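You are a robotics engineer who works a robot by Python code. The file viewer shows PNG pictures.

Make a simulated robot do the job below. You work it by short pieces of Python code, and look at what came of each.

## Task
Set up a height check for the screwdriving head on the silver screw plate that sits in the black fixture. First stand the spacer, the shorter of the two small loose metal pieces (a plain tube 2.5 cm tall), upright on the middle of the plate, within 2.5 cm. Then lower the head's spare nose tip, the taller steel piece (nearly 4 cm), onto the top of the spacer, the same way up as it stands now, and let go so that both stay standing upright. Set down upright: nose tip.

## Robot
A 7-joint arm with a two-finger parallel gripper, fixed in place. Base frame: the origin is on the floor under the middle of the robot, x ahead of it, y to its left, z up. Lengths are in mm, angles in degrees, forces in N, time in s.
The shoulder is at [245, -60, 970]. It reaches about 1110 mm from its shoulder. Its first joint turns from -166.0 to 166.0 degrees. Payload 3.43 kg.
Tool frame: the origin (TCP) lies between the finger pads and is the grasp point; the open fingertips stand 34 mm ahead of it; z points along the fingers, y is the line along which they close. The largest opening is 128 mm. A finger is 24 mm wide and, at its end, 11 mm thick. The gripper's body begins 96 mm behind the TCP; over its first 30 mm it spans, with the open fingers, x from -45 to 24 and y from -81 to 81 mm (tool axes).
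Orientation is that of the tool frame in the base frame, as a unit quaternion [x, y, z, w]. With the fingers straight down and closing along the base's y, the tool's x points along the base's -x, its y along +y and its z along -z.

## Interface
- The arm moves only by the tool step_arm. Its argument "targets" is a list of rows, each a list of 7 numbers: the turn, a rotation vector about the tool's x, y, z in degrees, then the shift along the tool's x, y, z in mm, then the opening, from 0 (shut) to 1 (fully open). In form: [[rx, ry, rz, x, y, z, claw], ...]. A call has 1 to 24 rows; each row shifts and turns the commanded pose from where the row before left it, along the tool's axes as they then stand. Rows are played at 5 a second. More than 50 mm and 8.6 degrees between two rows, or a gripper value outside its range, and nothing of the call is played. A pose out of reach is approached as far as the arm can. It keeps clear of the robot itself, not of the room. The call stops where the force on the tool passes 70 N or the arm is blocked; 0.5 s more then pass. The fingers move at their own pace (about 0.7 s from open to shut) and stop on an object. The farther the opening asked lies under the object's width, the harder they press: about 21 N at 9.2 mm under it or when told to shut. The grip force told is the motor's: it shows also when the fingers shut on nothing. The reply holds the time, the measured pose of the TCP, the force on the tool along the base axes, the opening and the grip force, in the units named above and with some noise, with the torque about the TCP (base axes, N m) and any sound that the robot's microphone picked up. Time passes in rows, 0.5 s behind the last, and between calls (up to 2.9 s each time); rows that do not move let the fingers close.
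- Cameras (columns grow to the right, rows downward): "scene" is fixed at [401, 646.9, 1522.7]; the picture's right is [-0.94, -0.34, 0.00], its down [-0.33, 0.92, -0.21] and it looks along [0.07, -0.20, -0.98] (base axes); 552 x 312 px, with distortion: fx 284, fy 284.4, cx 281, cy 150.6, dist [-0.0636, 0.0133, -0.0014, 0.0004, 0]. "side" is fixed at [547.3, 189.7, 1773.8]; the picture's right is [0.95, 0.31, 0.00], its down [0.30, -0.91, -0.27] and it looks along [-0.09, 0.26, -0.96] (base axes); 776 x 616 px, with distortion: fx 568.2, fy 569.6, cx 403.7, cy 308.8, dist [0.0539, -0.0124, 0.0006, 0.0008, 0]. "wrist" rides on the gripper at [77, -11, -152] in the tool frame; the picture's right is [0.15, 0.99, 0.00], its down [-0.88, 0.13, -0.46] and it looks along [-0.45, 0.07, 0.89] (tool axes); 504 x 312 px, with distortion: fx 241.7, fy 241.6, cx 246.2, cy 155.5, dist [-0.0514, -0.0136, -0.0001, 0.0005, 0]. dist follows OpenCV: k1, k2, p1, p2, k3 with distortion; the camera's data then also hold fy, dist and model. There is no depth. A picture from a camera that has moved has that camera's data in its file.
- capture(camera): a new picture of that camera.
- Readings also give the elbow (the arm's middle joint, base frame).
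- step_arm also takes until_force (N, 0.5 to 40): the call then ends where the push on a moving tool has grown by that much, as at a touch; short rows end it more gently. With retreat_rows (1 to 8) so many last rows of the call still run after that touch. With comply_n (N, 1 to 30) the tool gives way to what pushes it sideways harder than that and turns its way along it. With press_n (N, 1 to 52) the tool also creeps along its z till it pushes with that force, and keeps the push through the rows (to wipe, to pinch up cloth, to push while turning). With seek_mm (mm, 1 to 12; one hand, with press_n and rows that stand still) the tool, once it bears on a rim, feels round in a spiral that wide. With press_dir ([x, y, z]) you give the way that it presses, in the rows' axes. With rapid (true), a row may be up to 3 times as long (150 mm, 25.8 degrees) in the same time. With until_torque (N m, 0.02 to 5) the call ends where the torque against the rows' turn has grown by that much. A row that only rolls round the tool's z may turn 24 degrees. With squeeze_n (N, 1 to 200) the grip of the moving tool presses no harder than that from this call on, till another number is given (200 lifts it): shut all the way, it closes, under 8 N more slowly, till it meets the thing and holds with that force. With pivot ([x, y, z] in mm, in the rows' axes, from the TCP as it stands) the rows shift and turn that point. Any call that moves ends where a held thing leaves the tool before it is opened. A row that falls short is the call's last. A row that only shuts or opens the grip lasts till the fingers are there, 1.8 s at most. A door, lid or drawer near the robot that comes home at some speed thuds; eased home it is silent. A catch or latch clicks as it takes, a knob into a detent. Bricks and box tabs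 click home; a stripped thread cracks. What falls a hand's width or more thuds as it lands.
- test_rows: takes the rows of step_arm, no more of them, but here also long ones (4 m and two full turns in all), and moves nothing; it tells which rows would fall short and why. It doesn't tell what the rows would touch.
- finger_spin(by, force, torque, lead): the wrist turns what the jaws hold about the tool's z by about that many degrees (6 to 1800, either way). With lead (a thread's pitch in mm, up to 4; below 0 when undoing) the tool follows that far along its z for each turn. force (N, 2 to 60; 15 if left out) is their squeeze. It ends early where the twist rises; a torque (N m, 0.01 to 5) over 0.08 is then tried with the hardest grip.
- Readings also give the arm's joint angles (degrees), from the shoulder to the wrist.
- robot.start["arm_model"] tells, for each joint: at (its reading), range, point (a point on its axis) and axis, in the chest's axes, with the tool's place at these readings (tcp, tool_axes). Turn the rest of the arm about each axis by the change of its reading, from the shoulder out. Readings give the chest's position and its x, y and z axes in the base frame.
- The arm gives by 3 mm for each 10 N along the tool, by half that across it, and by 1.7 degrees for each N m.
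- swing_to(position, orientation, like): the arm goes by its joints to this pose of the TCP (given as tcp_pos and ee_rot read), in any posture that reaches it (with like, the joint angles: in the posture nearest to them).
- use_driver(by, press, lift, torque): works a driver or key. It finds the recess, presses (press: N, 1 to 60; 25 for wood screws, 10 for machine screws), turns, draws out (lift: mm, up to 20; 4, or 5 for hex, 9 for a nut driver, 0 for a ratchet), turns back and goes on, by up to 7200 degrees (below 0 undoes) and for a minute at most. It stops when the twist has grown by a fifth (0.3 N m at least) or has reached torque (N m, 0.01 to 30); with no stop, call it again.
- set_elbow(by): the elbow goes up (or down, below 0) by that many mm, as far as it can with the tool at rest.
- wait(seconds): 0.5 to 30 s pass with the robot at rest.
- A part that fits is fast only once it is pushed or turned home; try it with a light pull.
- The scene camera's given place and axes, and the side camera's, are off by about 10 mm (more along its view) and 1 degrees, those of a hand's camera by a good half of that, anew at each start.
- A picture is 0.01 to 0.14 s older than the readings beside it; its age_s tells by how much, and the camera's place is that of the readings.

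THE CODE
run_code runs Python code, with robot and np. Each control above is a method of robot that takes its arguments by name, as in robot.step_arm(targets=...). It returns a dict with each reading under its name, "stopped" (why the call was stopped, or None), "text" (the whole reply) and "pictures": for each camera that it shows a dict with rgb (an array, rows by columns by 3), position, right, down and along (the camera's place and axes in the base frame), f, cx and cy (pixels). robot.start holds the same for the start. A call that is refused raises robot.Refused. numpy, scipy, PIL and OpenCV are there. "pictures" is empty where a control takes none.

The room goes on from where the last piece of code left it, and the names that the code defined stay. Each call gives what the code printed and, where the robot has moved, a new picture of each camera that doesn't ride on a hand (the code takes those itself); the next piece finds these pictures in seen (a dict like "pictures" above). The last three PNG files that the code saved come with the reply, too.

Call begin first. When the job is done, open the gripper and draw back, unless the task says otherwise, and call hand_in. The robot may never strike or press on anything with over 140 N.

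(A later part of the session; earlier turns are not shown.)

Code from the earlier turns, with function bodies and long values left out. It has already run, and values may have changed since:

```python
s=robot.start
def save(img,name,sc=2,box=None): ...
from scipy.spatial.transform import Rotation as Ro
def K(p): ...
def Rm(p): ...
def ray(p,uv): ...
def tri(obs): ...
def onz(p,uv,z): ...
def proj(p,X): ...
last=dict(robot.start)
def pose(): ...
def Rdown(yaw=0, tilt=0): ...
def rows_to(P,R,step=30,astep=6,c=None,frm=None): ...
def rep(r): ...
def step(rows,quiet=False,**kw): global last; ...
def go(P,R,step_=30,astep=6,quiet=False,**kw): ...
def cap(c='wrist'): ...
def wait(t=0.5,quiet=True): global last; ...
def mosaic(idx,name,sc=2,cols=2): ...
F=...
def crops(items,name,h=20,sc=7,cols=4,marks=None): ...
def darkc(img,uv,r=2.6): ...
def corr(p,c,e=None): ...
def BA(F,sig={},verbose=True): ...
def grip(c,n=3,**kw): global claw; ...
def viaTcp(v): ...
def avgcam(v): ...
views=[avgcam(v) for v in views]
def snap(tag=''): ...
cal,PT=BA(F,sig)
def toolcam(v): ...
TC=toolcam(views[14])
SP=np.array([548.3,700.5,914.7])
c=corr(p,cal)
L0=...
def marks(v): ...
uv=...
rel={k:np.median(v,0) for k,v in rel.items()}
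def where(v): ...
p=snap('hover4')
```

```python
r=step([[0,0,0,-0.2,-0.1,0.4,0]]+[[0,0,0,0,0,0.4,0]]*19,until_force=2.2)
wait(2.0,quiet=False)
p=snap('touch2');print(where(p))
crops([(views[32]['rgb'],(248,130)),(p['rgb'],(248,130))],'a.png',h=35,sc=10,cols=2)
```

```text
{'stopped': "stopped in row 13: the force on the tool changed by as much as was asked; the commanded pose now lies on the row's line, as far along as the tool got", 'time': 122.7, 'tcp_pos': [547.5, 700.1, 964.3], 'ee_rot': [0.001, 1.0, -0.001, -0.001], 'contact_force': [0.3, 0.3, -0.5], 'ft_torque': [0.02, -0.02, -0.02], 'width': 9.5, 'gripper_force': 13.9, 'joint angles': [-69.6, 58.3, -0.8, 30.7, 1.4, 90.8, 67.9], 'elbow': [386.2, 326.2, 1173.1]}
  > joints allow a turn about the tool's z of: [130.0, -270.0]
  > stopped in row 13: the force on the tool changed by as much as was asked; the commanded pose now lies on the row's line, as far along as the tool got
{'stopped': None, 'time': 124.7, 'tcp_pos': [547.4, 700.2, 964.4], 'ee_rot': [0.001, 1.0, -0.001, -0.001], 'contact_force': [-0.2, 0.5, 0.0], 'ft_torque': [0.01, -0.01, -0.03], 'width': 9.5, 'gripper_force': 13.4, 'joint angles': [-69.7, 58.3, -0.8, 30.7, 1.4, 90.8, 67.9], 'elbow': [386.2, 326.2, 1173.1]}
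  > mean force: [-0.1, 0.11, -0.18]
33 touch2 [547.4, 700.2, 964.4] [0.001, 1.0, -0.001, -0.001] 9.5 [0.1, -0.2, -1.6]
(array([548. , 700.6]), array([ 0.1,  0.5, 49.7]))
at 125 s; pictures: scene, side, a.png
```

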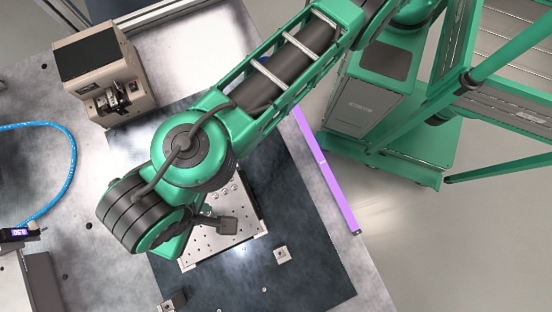

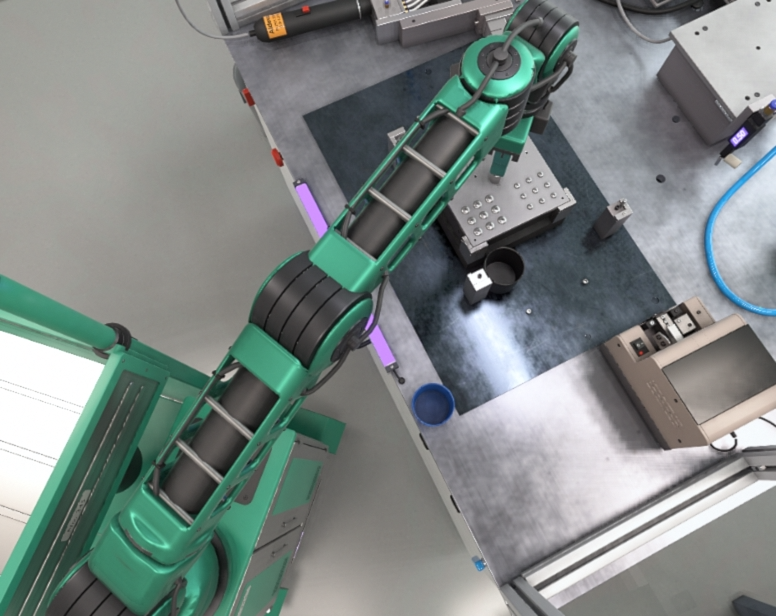

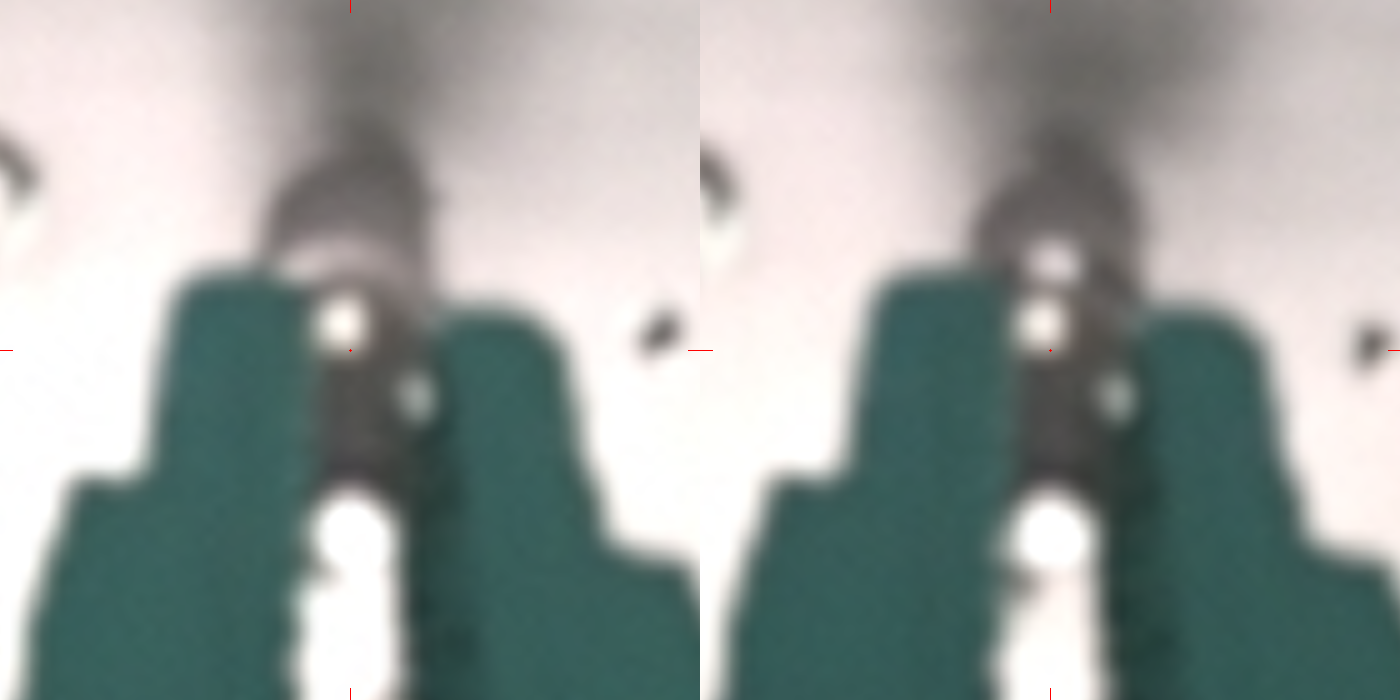

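```python
r=step([[0,0,0,0,0,0.25,0]]*2+[[0,0,0,0,0,0,0]]*2)
r=wait(2.0,quiet=False)
p=snap('seat2');print(where(p))
crops([(views[33]['rgb'],(248,130)),(p['rgb'],(248,130))],'a.png',h=35,sc=10,cols=2)
```

```text
{'stopped': None, 'time': 126.1, 'tcp_pos': [547.4, 700.2, 964.4], 'ee_rot': [0.001, 1.0, -0.001, -0.001], 'contact_force': [-0.3, 0.4, 0.7], 'ft_torque': [0.01, -0.01, -0.01], 'width': 9.5, 'gripper_force': 13.1, 'joint angles': [-69.7, 58.3, -0.8, 30.7, 1.4, 90.8, 67.9], 'elbow': [386.2, 326.2, 1173.1]}
  > mean force: [-0.34, 0.03, -0.35]
  > joints allow a turn about the tool's z of: [130.0, -270.0]
{'stopped': None, 'time': 128.1, 'tcp_pos': [547.4, 700.2, 964.4], 'ee_rot': [0.001, 1.0, -0.001, -0.001], 'contact_force': [-0.2, 0.2, 0.3], 'ft_torque': [0.01, -0.02, -0.01], 'width': 9.5, 'gripper_force': 14.0, 'joint angles': [-69.7, 58.3, -0.8, 30.7, 1.4, 90.8, 67.9], 'elbow': [386.2, 326.2, 1173.1]}
  > mean force: [0.06, -0.04, 0.02]
34 seat2 [547.4, 700.2, 964.4] [0.001, 1.0, -0.001, -0.001] 9.5 [-0.2, 0.7, -0.6]
(array([547.9, 700.6]), array([ 0.1,  0.5, 49.7]))
at 129 s; pictures: scene, side, a.png
```

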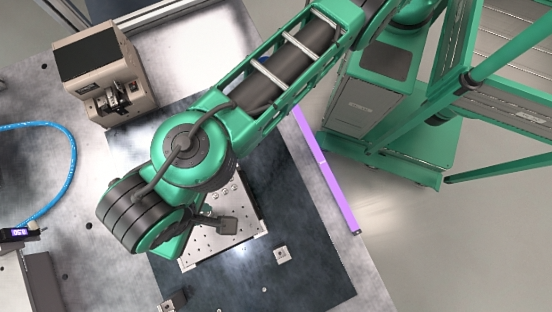

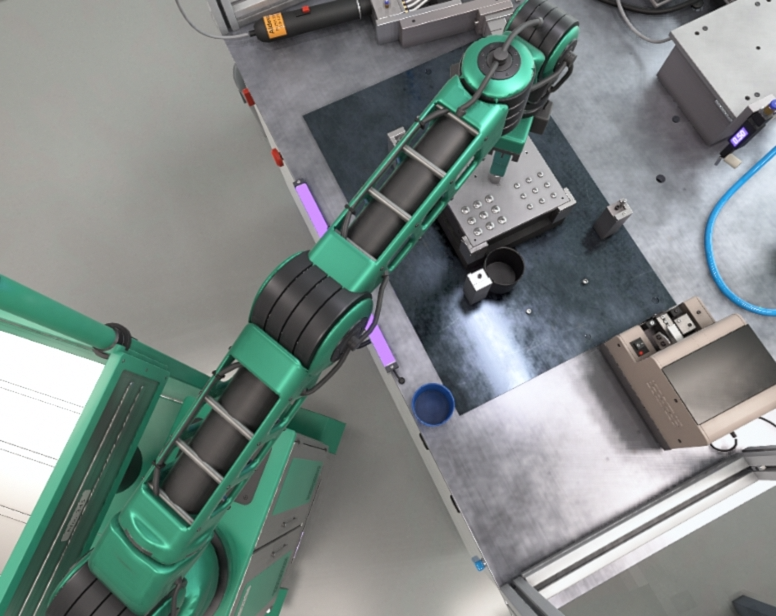

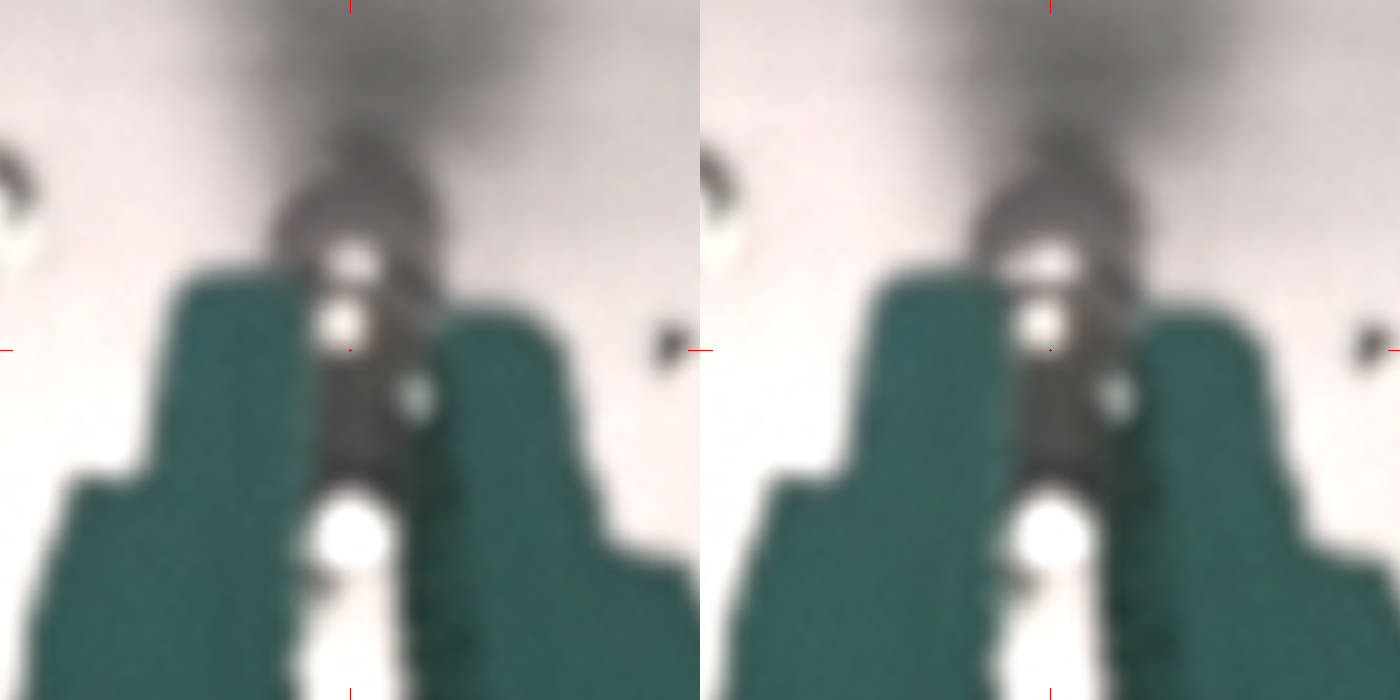

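```python
r=step([[0,0,0,0,0,0.2,0]]*2+[[0,0,0,0,0,0,0]]*2,quiet=True)
r=wait(3.0,quiet=False)
p=snap('seat3');print(where(p))
```

```text
{'stopped': None, 'time': 132.5, 'tcp_pos': [547.4, 700.2, 964.4], 'ee_rot': [0.001, 1.0, -0.001, -0.001], 'contact_force': [0.0, 0.2, -0.6], 'ft_torque': [0.03, -0.01, 0.0], 'width': 9.5, 'gripper_force': 13.2, 'joint angles': [-69.7, 58.3, -0.8, 30.7, 1.4, 90.8, 67.9], 'elbow': [386.2, 326.2, 1173.1]}
  > mean force: [0.03, 0.08, -0.17]
35 seat3 [547.4, 700.2, 964.4] [0.001, 1.0, -0.001, -0.001] 9.5 [0.1, 0.2, -0.7]
(array([547.9, 700.7]), array([ 0.1,  0.6, 49.7]))
at 133 s; pictures: scene, side
```

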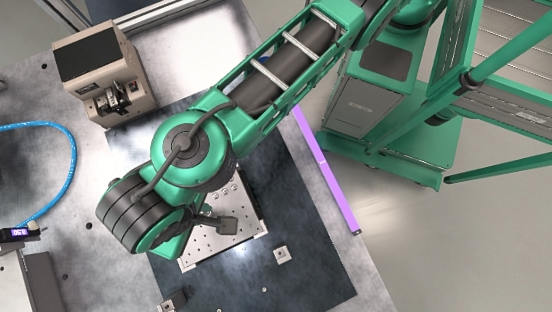

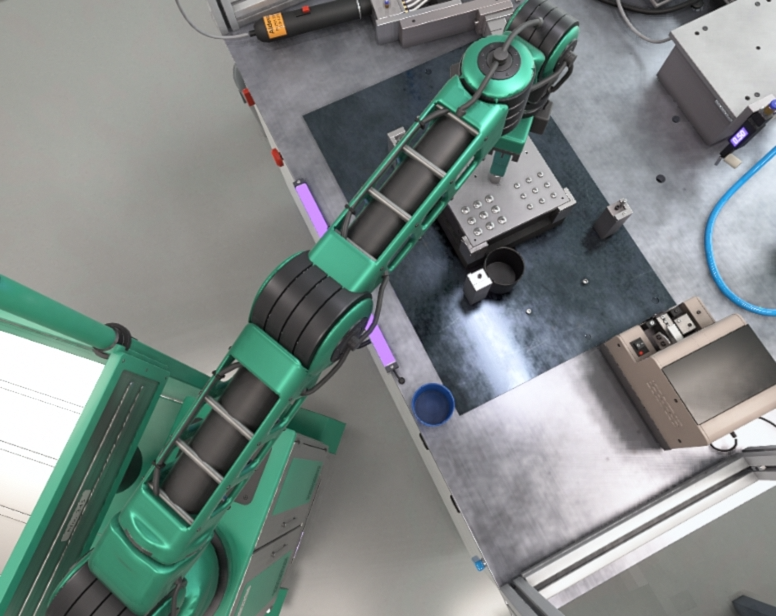

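```python
r=step([[0,0,0,0,0,0.3,0]]*8,until_force=3)
r=wait(3.0,quiet=False)
p=snap('seat4');print(where(p))
crops([(views[35]['rgb'],(248,130)),(p['rgb'],(248,130))],'a.png',h=35,sc=10,cols=2)
```

```text
{'stopped': "stopped in row 5: the force on the tool changed by as much as was asked; the commanded pose now lies on the row's line, as far along as the tool got", 'time': 134.6, 'tcp_pos': [547.9, 700.5, 964.1], 'ee_rot': [0.001, 1.0, -0.001, -0.001], 'contact_force': [-0.5, -0.4, 0.1], 'ft_torque': [-0.04, 0.02, -0.01], 'width': 9.5, 'gripper_force': 13.5, 'joint angles': [-69.6, 58.4, -0.8, 30.5, 1.5, 90.9, 67.9], 'elbow': [387.7, 325.1, 1173.7]}
  > joints allow a turn about the tool's z of: [130.0, -270.0]
  > stopped in row 5: the force on the tool changed by as much as was asked; the commanded pose now lies on the row's line, as far along as the tool got
{'stopped': None, 'time': 137.6, 'tcp_pos': [547.9, 700.4, 964.2], 'ee_rot': [0.001, 1.0, -0.001, -0.001], 'contact_force': [0.2, -0.3, 0.5], 'ft_torque': [0.0, 0.01, 0.0], 'width': 9.5, 'gripper_force': 12.9, 'joint angles': [-69.6, 58.4, -0.8, 30.5, 1.5, 90.9, 67.9], 'elbow': [387.7, 325.1, 1173.7]}
  > mean force: [0.14, -0.09, -0.32]
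36 seat4 [547.9, 700.4, 964.2] [0.001, 1.0, -0.001, -0.001] 9.5 [-0.1, 0.3, -0.2]
(array([547.9, 700.7]), array([ 0.7,  0.4, 49.5]))
at 138 s; pictures: scene, side, a.png
```

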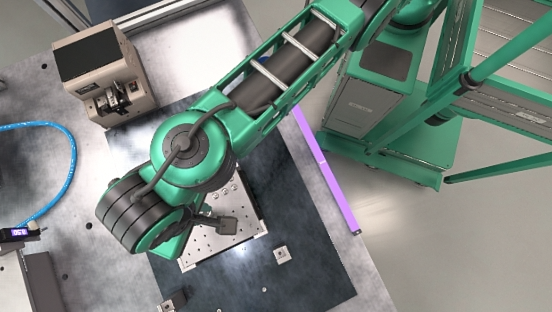

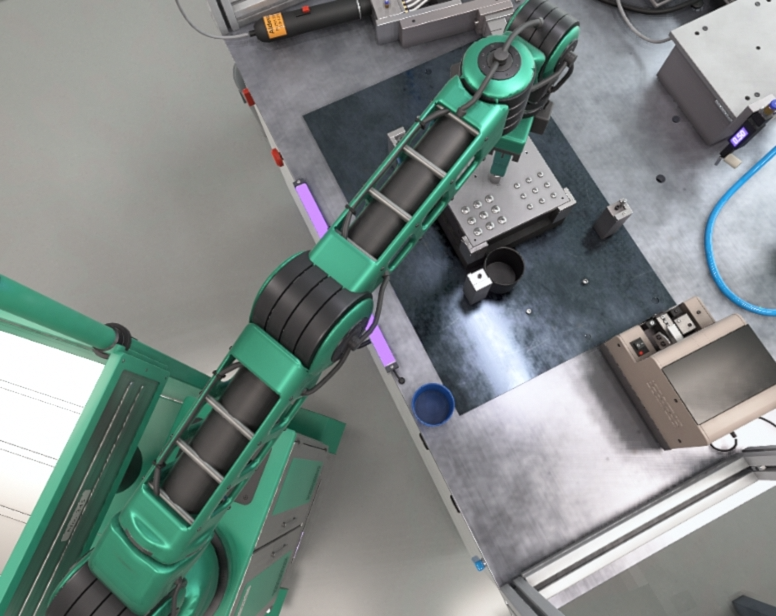

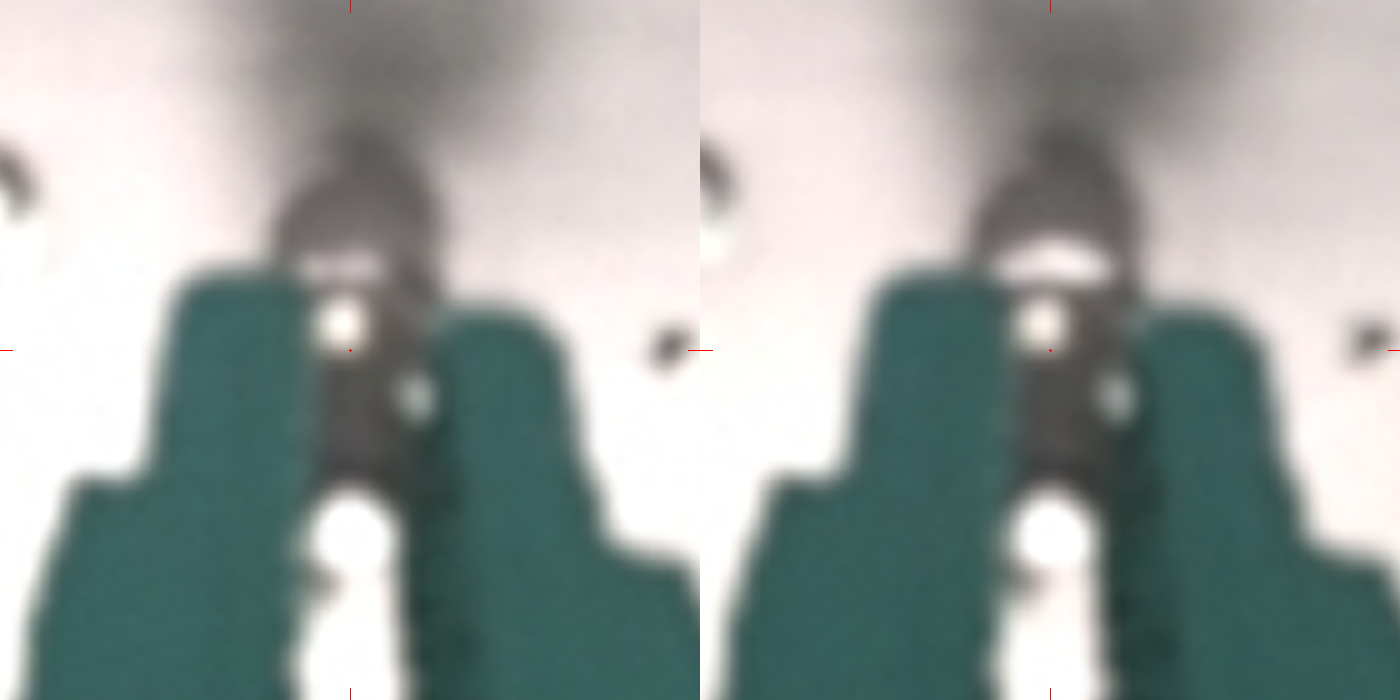

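```python
r=step([[0,0,0,0.7,0.2,0,0],[0,0,0,0,0,0,0],[0,0,0,0,0,0.9,0]]+[[0,0,0,0,0,0,0]]*2,quiet=True)
r=wait(3.0,quiet=False)
p=snap('seat5');print(where(p))
crops([(views[36]['rgb'],(248,130)),(p['rgb'],(248,130))],'a.png',h=35,sc=10,cols=2)
```

```text
{'stopped': None, 'time': 142.2, 'tcp_pos': [549.1, 700.1, 963.6], 'ee_rot': [0.001, 1.0, -0.001, -0.001], 'contact_force': [-0.4, 0.8, 0.1], 'ft_torque': [-0.01, -0.02, -0.04], 'width': 9.5, 'gripper_force': 13.5, 'joint angles': [-69.7, 58.5, -0.8, 30.3, 1.5, 91.0, 67.9], 'elbow': [386.5, 324.8, 1172.7]}
  > mean force: [0.05, -0.18, 0.48]
37 seat5 [549.1, 700.1, 963.6] [0.001, 1.0, -0.001, -0.001] 9.5 [0.1, 0.1, 1.1]
(array([548.6, 700.3]), array([ 0.5, -0. , 48.9]))
at 143 s; pictures: scene, side, a.png
```

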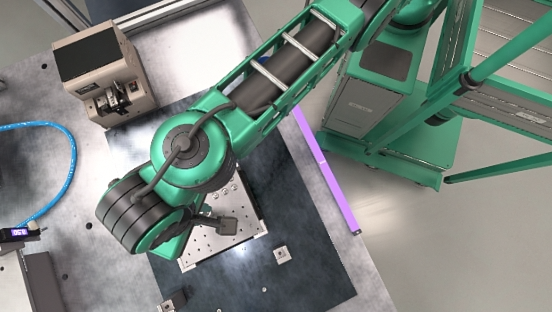

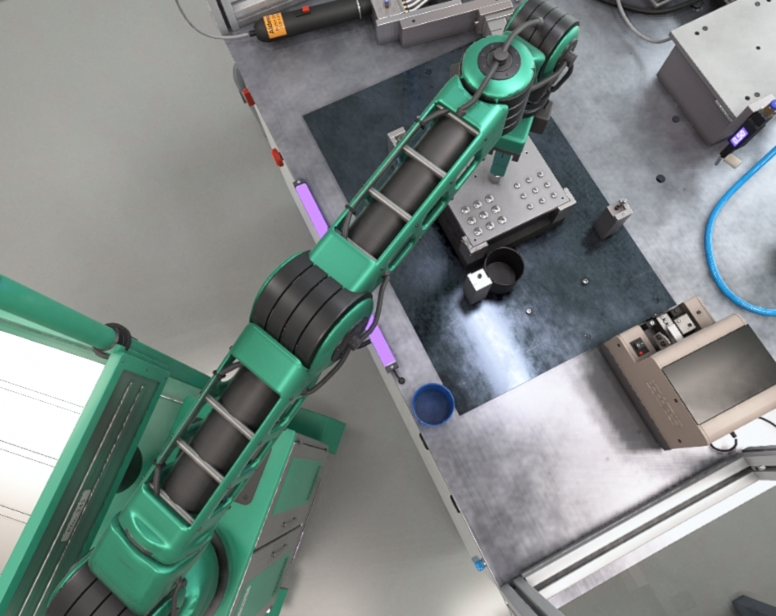

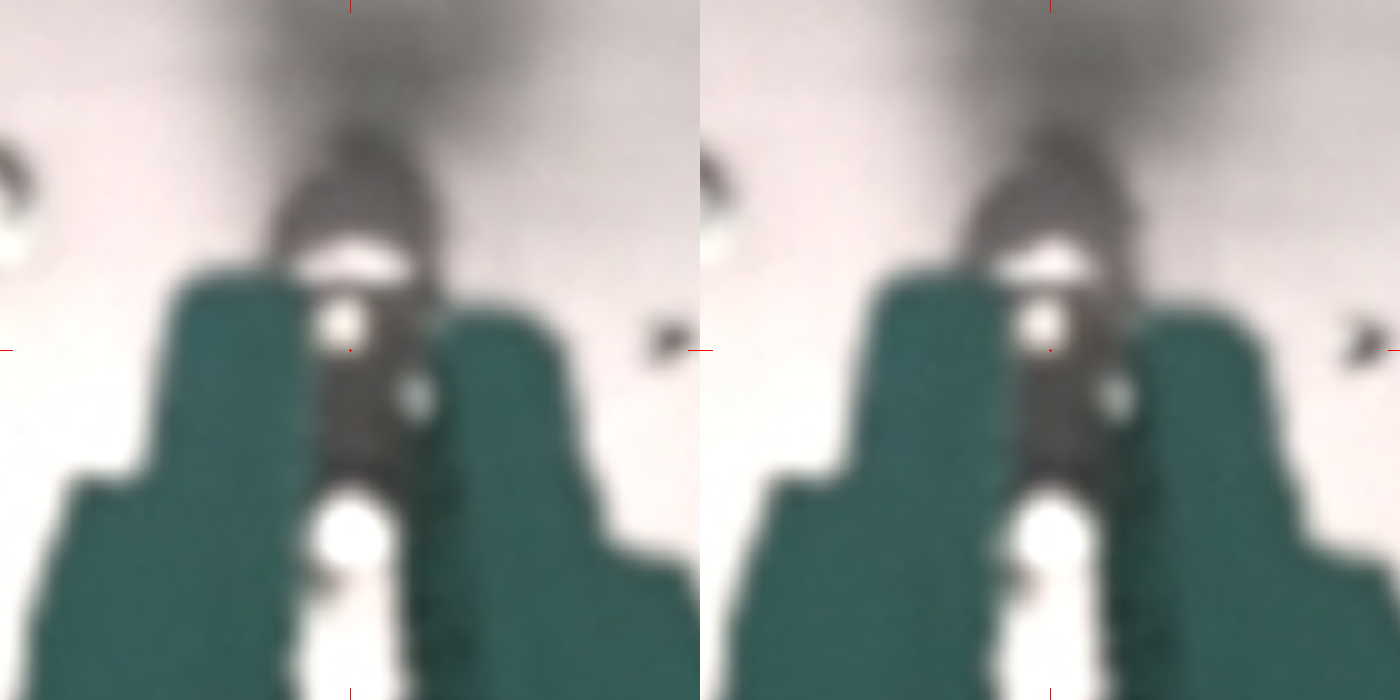

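```python
step([[0,0,0,0,0,0,c] for c in (0.04,0.07,0.10,0.13,0.16,0.2,0.25,0.32,0.4,0.5,0.5)]);claw=0.5
wait(1.0)
p=snap('rel2')
c=corr(p,cal)
crops([(views[37]['rgb'],(248,130)),(p['rgb'],(248,130))],'a.png',h=35,sc=10,cols=2)
```

```text
{'stopped': None, 'time': 145.9, 'tcp_pos': [548.9, 700.5, 963.4], 'ee_rot': [0.0, 1.0, 0.0, -0.003], 'contact_force': [0.0, 0.2, 0.3], 'ft_torque': [0.03, -0.01, 0.04], 'width': 64.1, 'gripper_force': 0.0, 'joint angles': [-69.5, 58.3, -0.6, 30.8, 1.5, 90.7, 67.7], 'elbow': [387.5, 322.8, 1174.1]}
  > mean force: [0.08, 0.06, 0.28]
  > joints allow a turn about the tool's z of: [130.0, -270.0]
38 rel2 [548.9, 700.4, 963.3] [0.0, 1.0, 0.0, -0.003] 64.1 [-0.7, 0.3, -0.4]
at 147 s; pictures: scene, side, a.png
```

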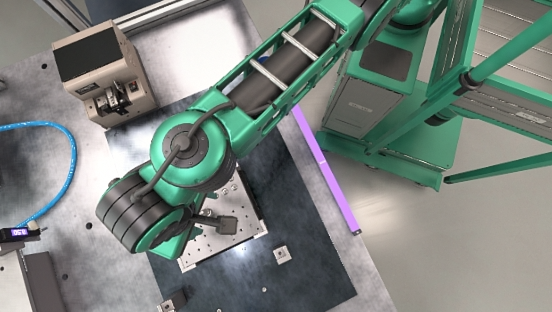

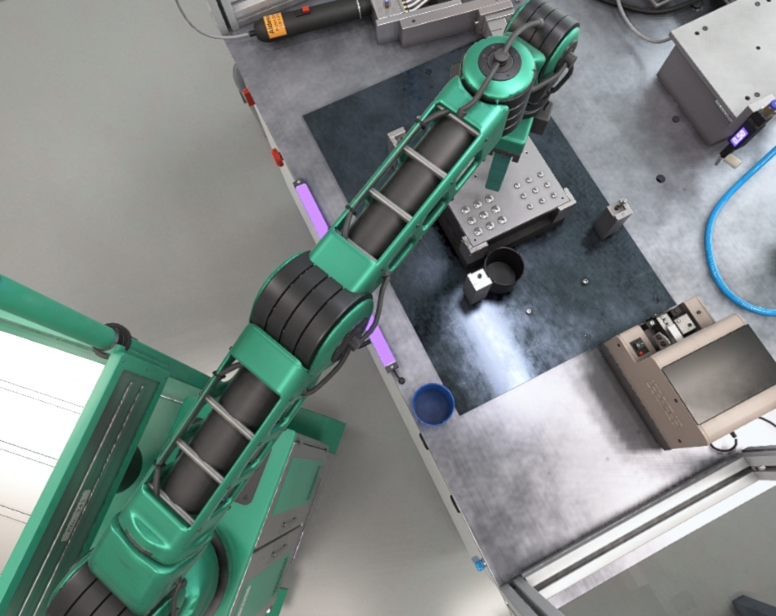

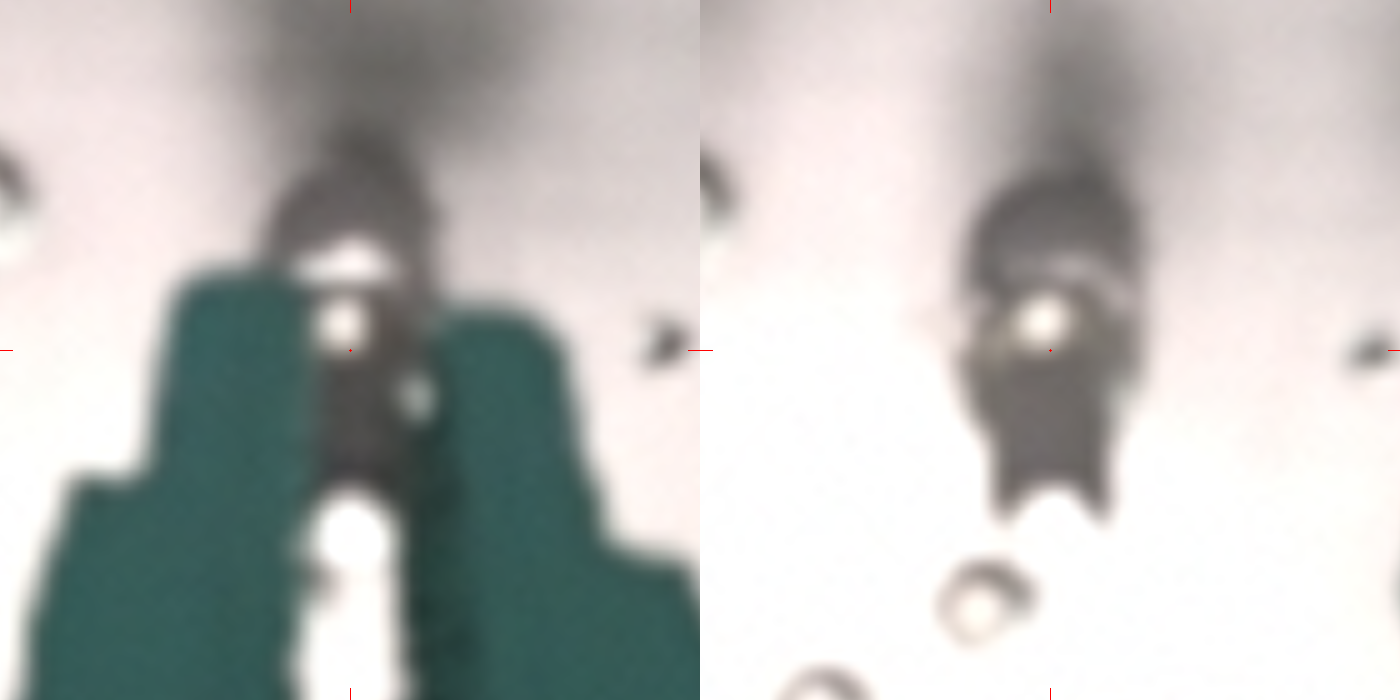

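```python
grip(1.0,n=4,quiet=True)
go([549,700.4,980],Rdown(0),step_=5,quiet=True)
go([490,700,1000],Rdown(0),step_=10)
p=snap('back1');ia=len(views)-1
rows=rows_to([470,620,1000],Rdown(45,-35),15,5)
print(robot.test_rows(targets=rows)['text'])
go([470,650,1015],Rdown(0),step_=12,quiet=True)
go([485,635,990],Rdown(45,-35),step_=12,astep=5)
p=snap('back2')
its=[];mk=[]
for i in (ia,ia+1):
    c=corr(views[i],cal);its.append((views[i]['rgb'],proj(c,[548.4,700.5,920])[0]));mk.append(proj(c,[[548.4,700.5,z] for z in (889.7,914.7,952.7)]))
crops(its,'a.png',h=40,sc=9,cols=2,marks=mk);save(p['rgb'],'b.png',3)
```

```text
{'stopped': None, 'time': 152.1, 'tcp_pos': [488.9, 699.8, 1000.1], 'ee_rot': [0.0, 1.0, 0.0, 0.001], 'contact_force': [-0.1, -0.5, -0.4], 'ft_torque': [0.0, 0.01, 0.01], 'width': 127.9, 'gripper_force': 0.0, 'joint angles': [-74.0, 53.1, -0.9, 36.1, 4.0, 90.5, 69.4], 'elbow': [351.4, 312.7, 1213.0]}
  > joints allow a turn about the tool's z of: [140.0, -280.0]
39 back1 [489.1, 699.7, 999.8] [0.0, 1.0, 0.0, 0.0] 127.9 [0.6, 0.4, 0.4]
every row is in reach
{'stopped': None, 'time': 157.5, 'tcp_pos': [485.6, 635.1, 991.6], 'ee_rot': [-0.364, 0.882, 0.114, 0.277], 'contact_force': [0.3, -0.1, 0.5], 'ft_torque': [0.0, -0.02, 0.01], 'width': 127.9, 'gripper_force': 0.2, 'joint angles': [-95.2, 27.4, -21.1, 93.3, 11.4, 30.5, 25.3], 'elbow': [236.3, 184.2, 1356.9]}
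  > joints allow a turn about the tool's z of: [160.0, 0.0]
40 back2 [485.2, 635.2, 991.7] [-0.364, 0.882, 0.114, 0.277] 127.9 [0.4, -0.7, 0.4]
at 158 s; pictures: scene, side, a.png, b.png
```

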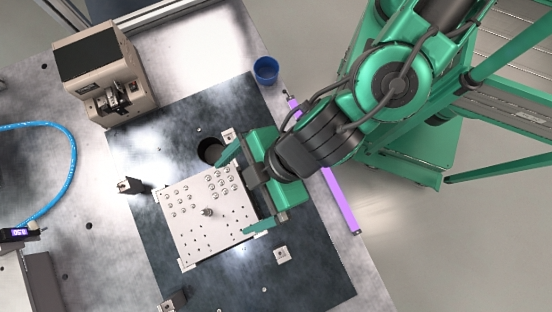

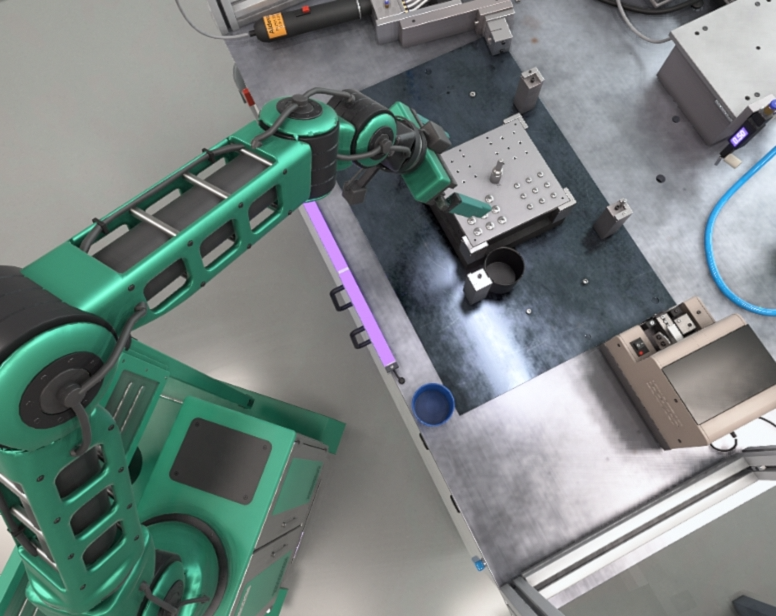

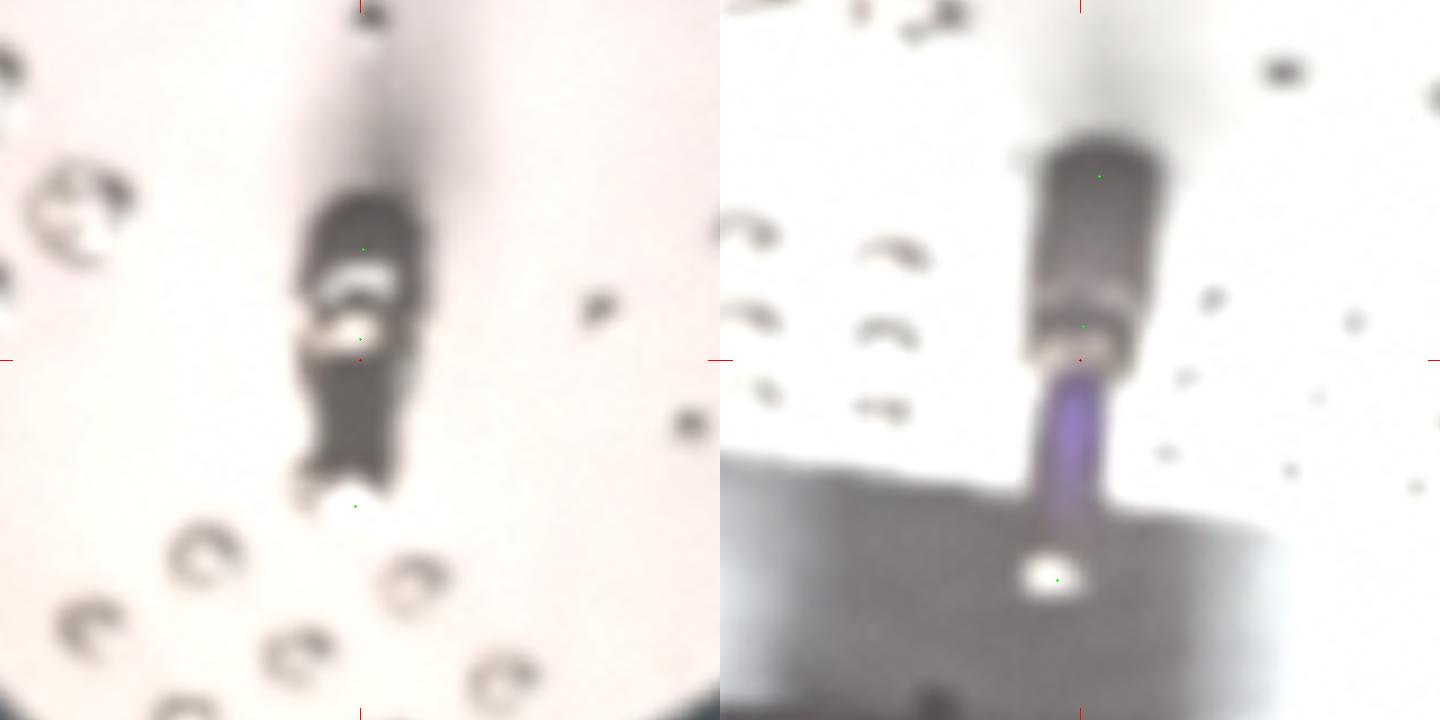

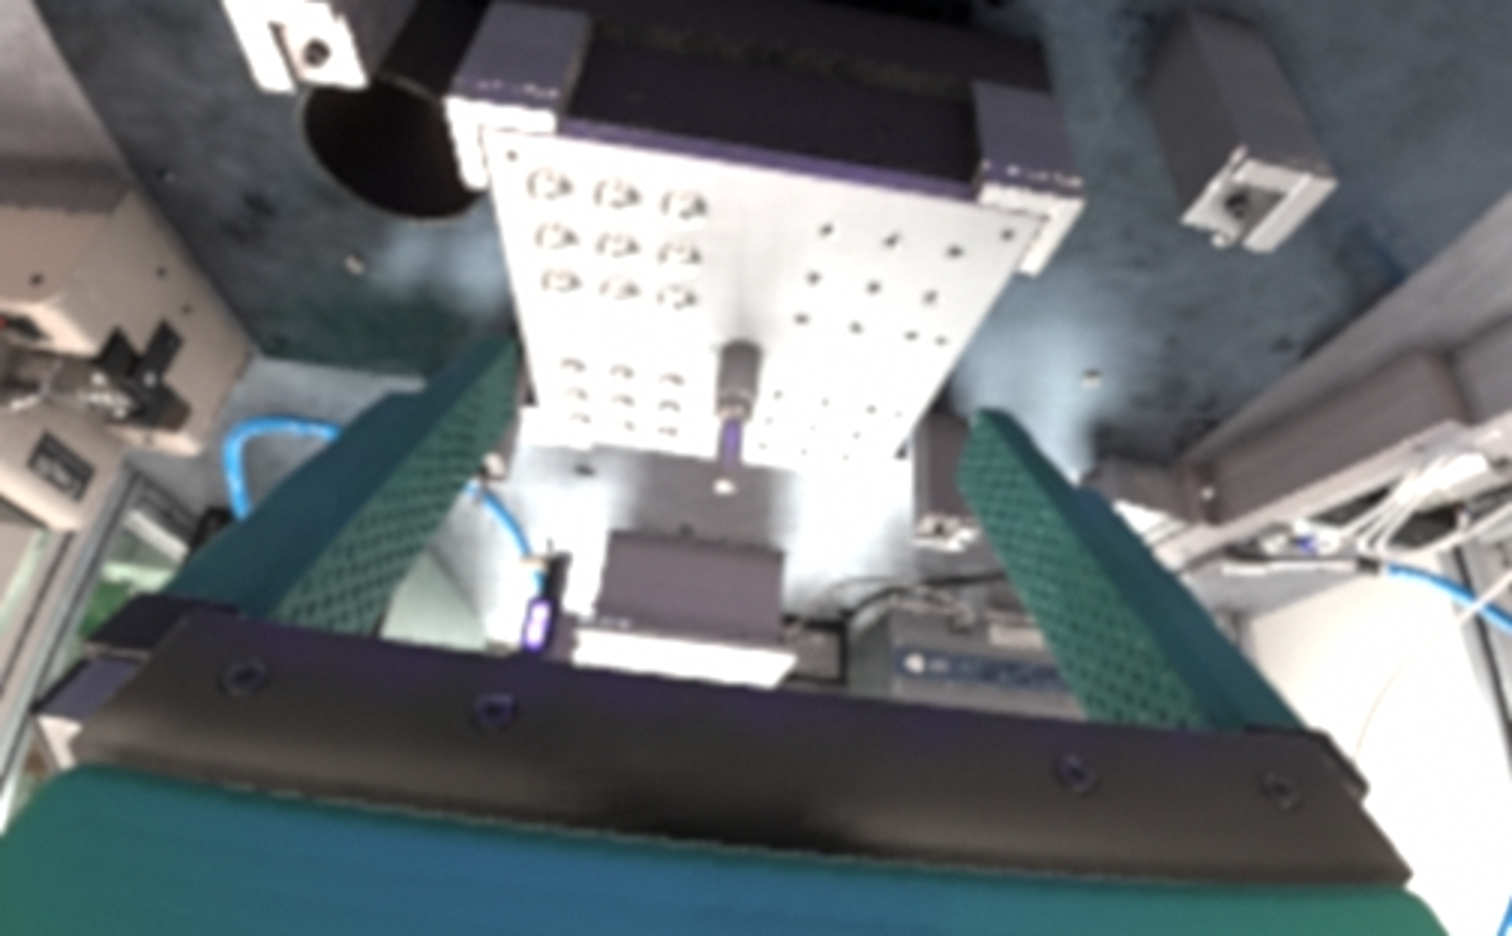

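```python
go([440,590,1060],Rdown(20,-15),step_=15,astep=5,quiet=True)
go([290,515,1140],Rdown(0),step_=20,astep=5)
wait(3.0,quiet=False)
e=cap('side')
a=s['pictures']['side']['rgb'];b=e['rgb']
save(np.hstack([a[40:560,290:700],b[40:560,290:700]]),'a.png',2)
crops([(b,(497,172)),(cap('scene')['rgb'],(207,212))],'b.png',h=30,sc=10,cols=2)
```

```text
{'stopped': None, 'time': 162.3, 'tcp_pos': [290.4, 513.7, 1139.9], 'ee_rot': [0.0, 1.0, 0.0, -0.002], 'contact_force': [0.1, 0.4, 0.4], 'ft_torque': [0.01, 0.02, 0.0], 'width': 127.9, 'gripper_force': 0.0, 'joint angles': [-86.2, 17.0, 6.0, 78.8, 23.4, 83.9, 68.8], 'elbow': [251.2, 111.0, 1396.3]}
  > joints allow a turn about the tool's z of: [50.0, -330.0]
{'stopped': None, 'time': 165.3, 'tcp_pos': [290.5, 513.8, 1139.8], 'ee_rot': [0.0, 1.0, 0.0, -0.002], 'contact_force': [-0.3, 0.4, 0.7], 'ft_torque': [-0.02, 0.05, 0.01], 'width': 127.9, 'gripper_force': 0.0, 'joint angles': [-86.2, 17.0, 6.1, 78.7, 23.4, 83.9, 68.7], 'elbow': [254.4, 112.9, 1393.7]}
  > mean force: [-0.08, 0.05, 0.01]
at 165 s; pictures: scene, side, a.png, b.png
```

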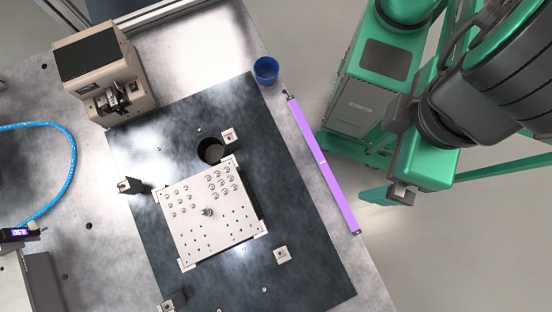

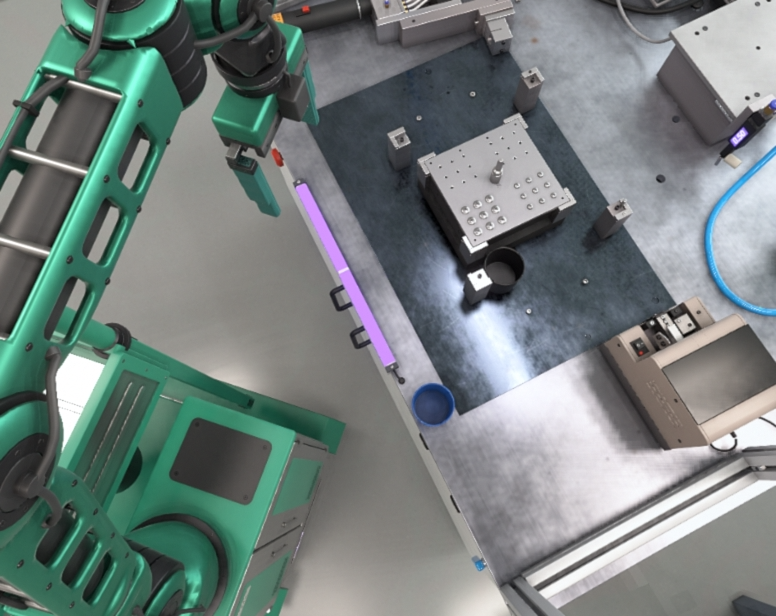

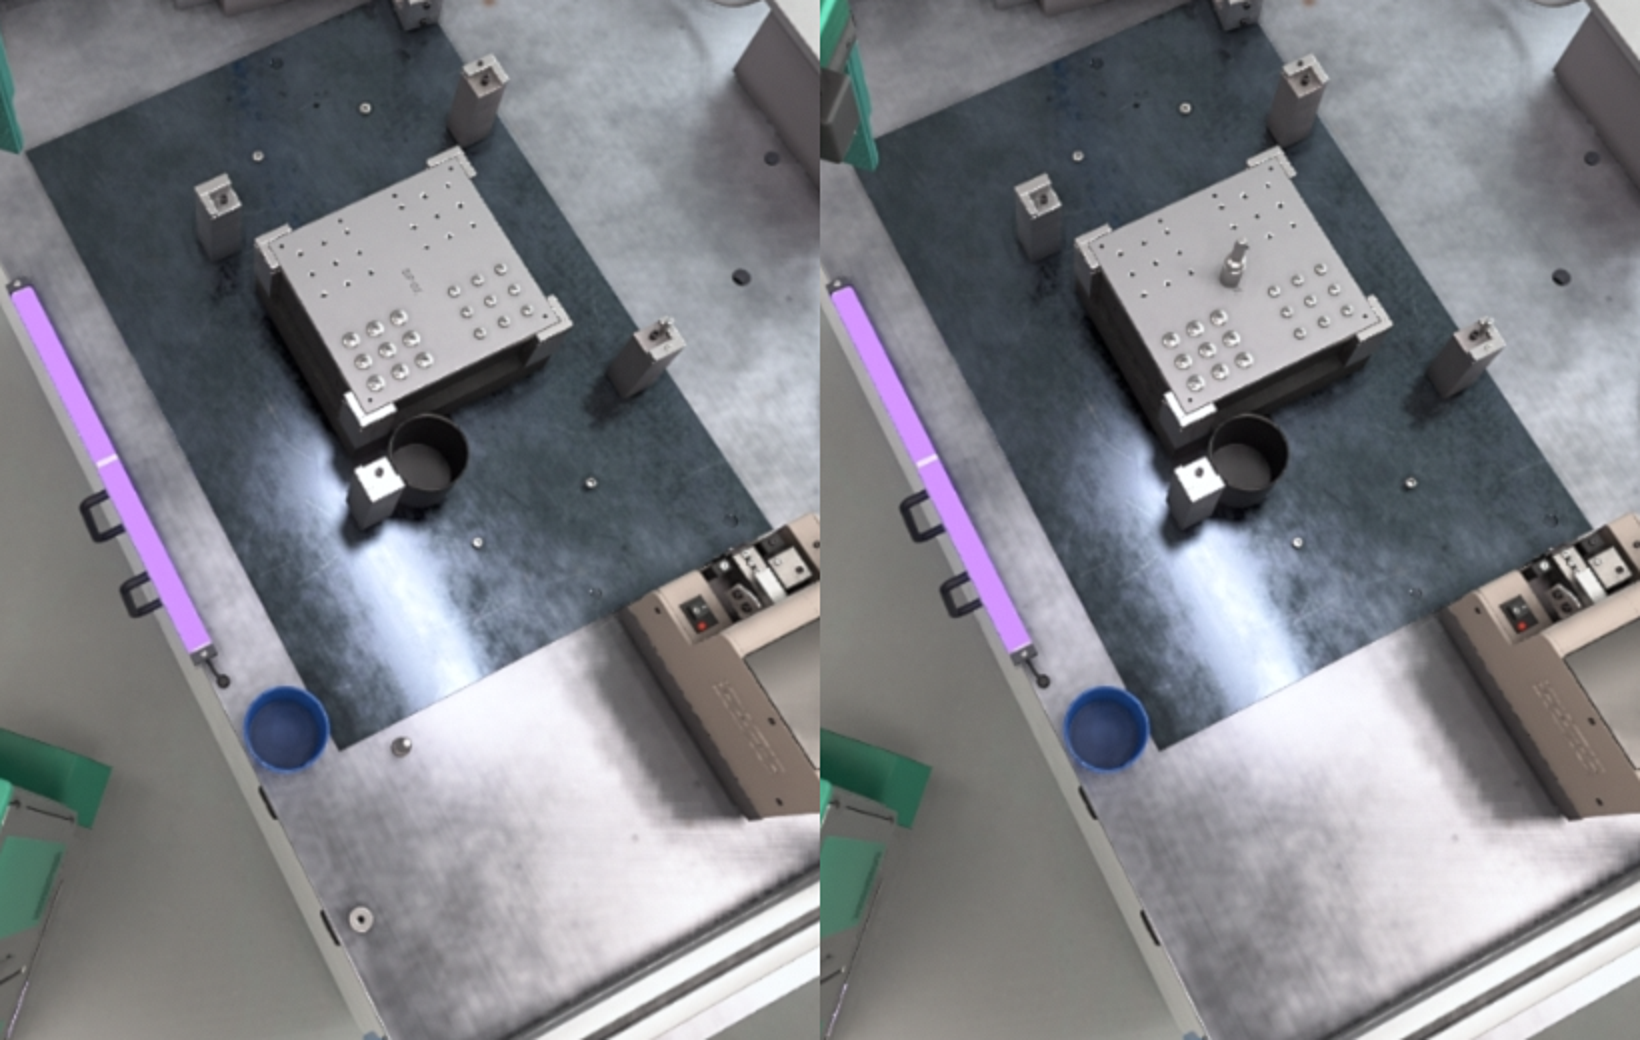

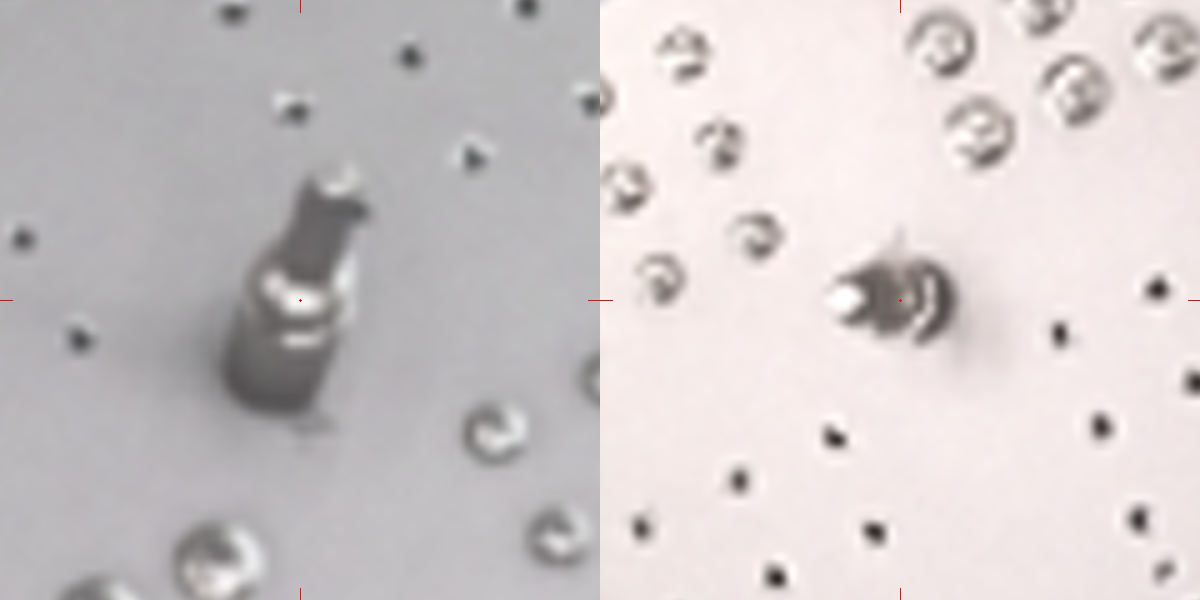

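Request:
hand_in()

```text
Handed in.
```

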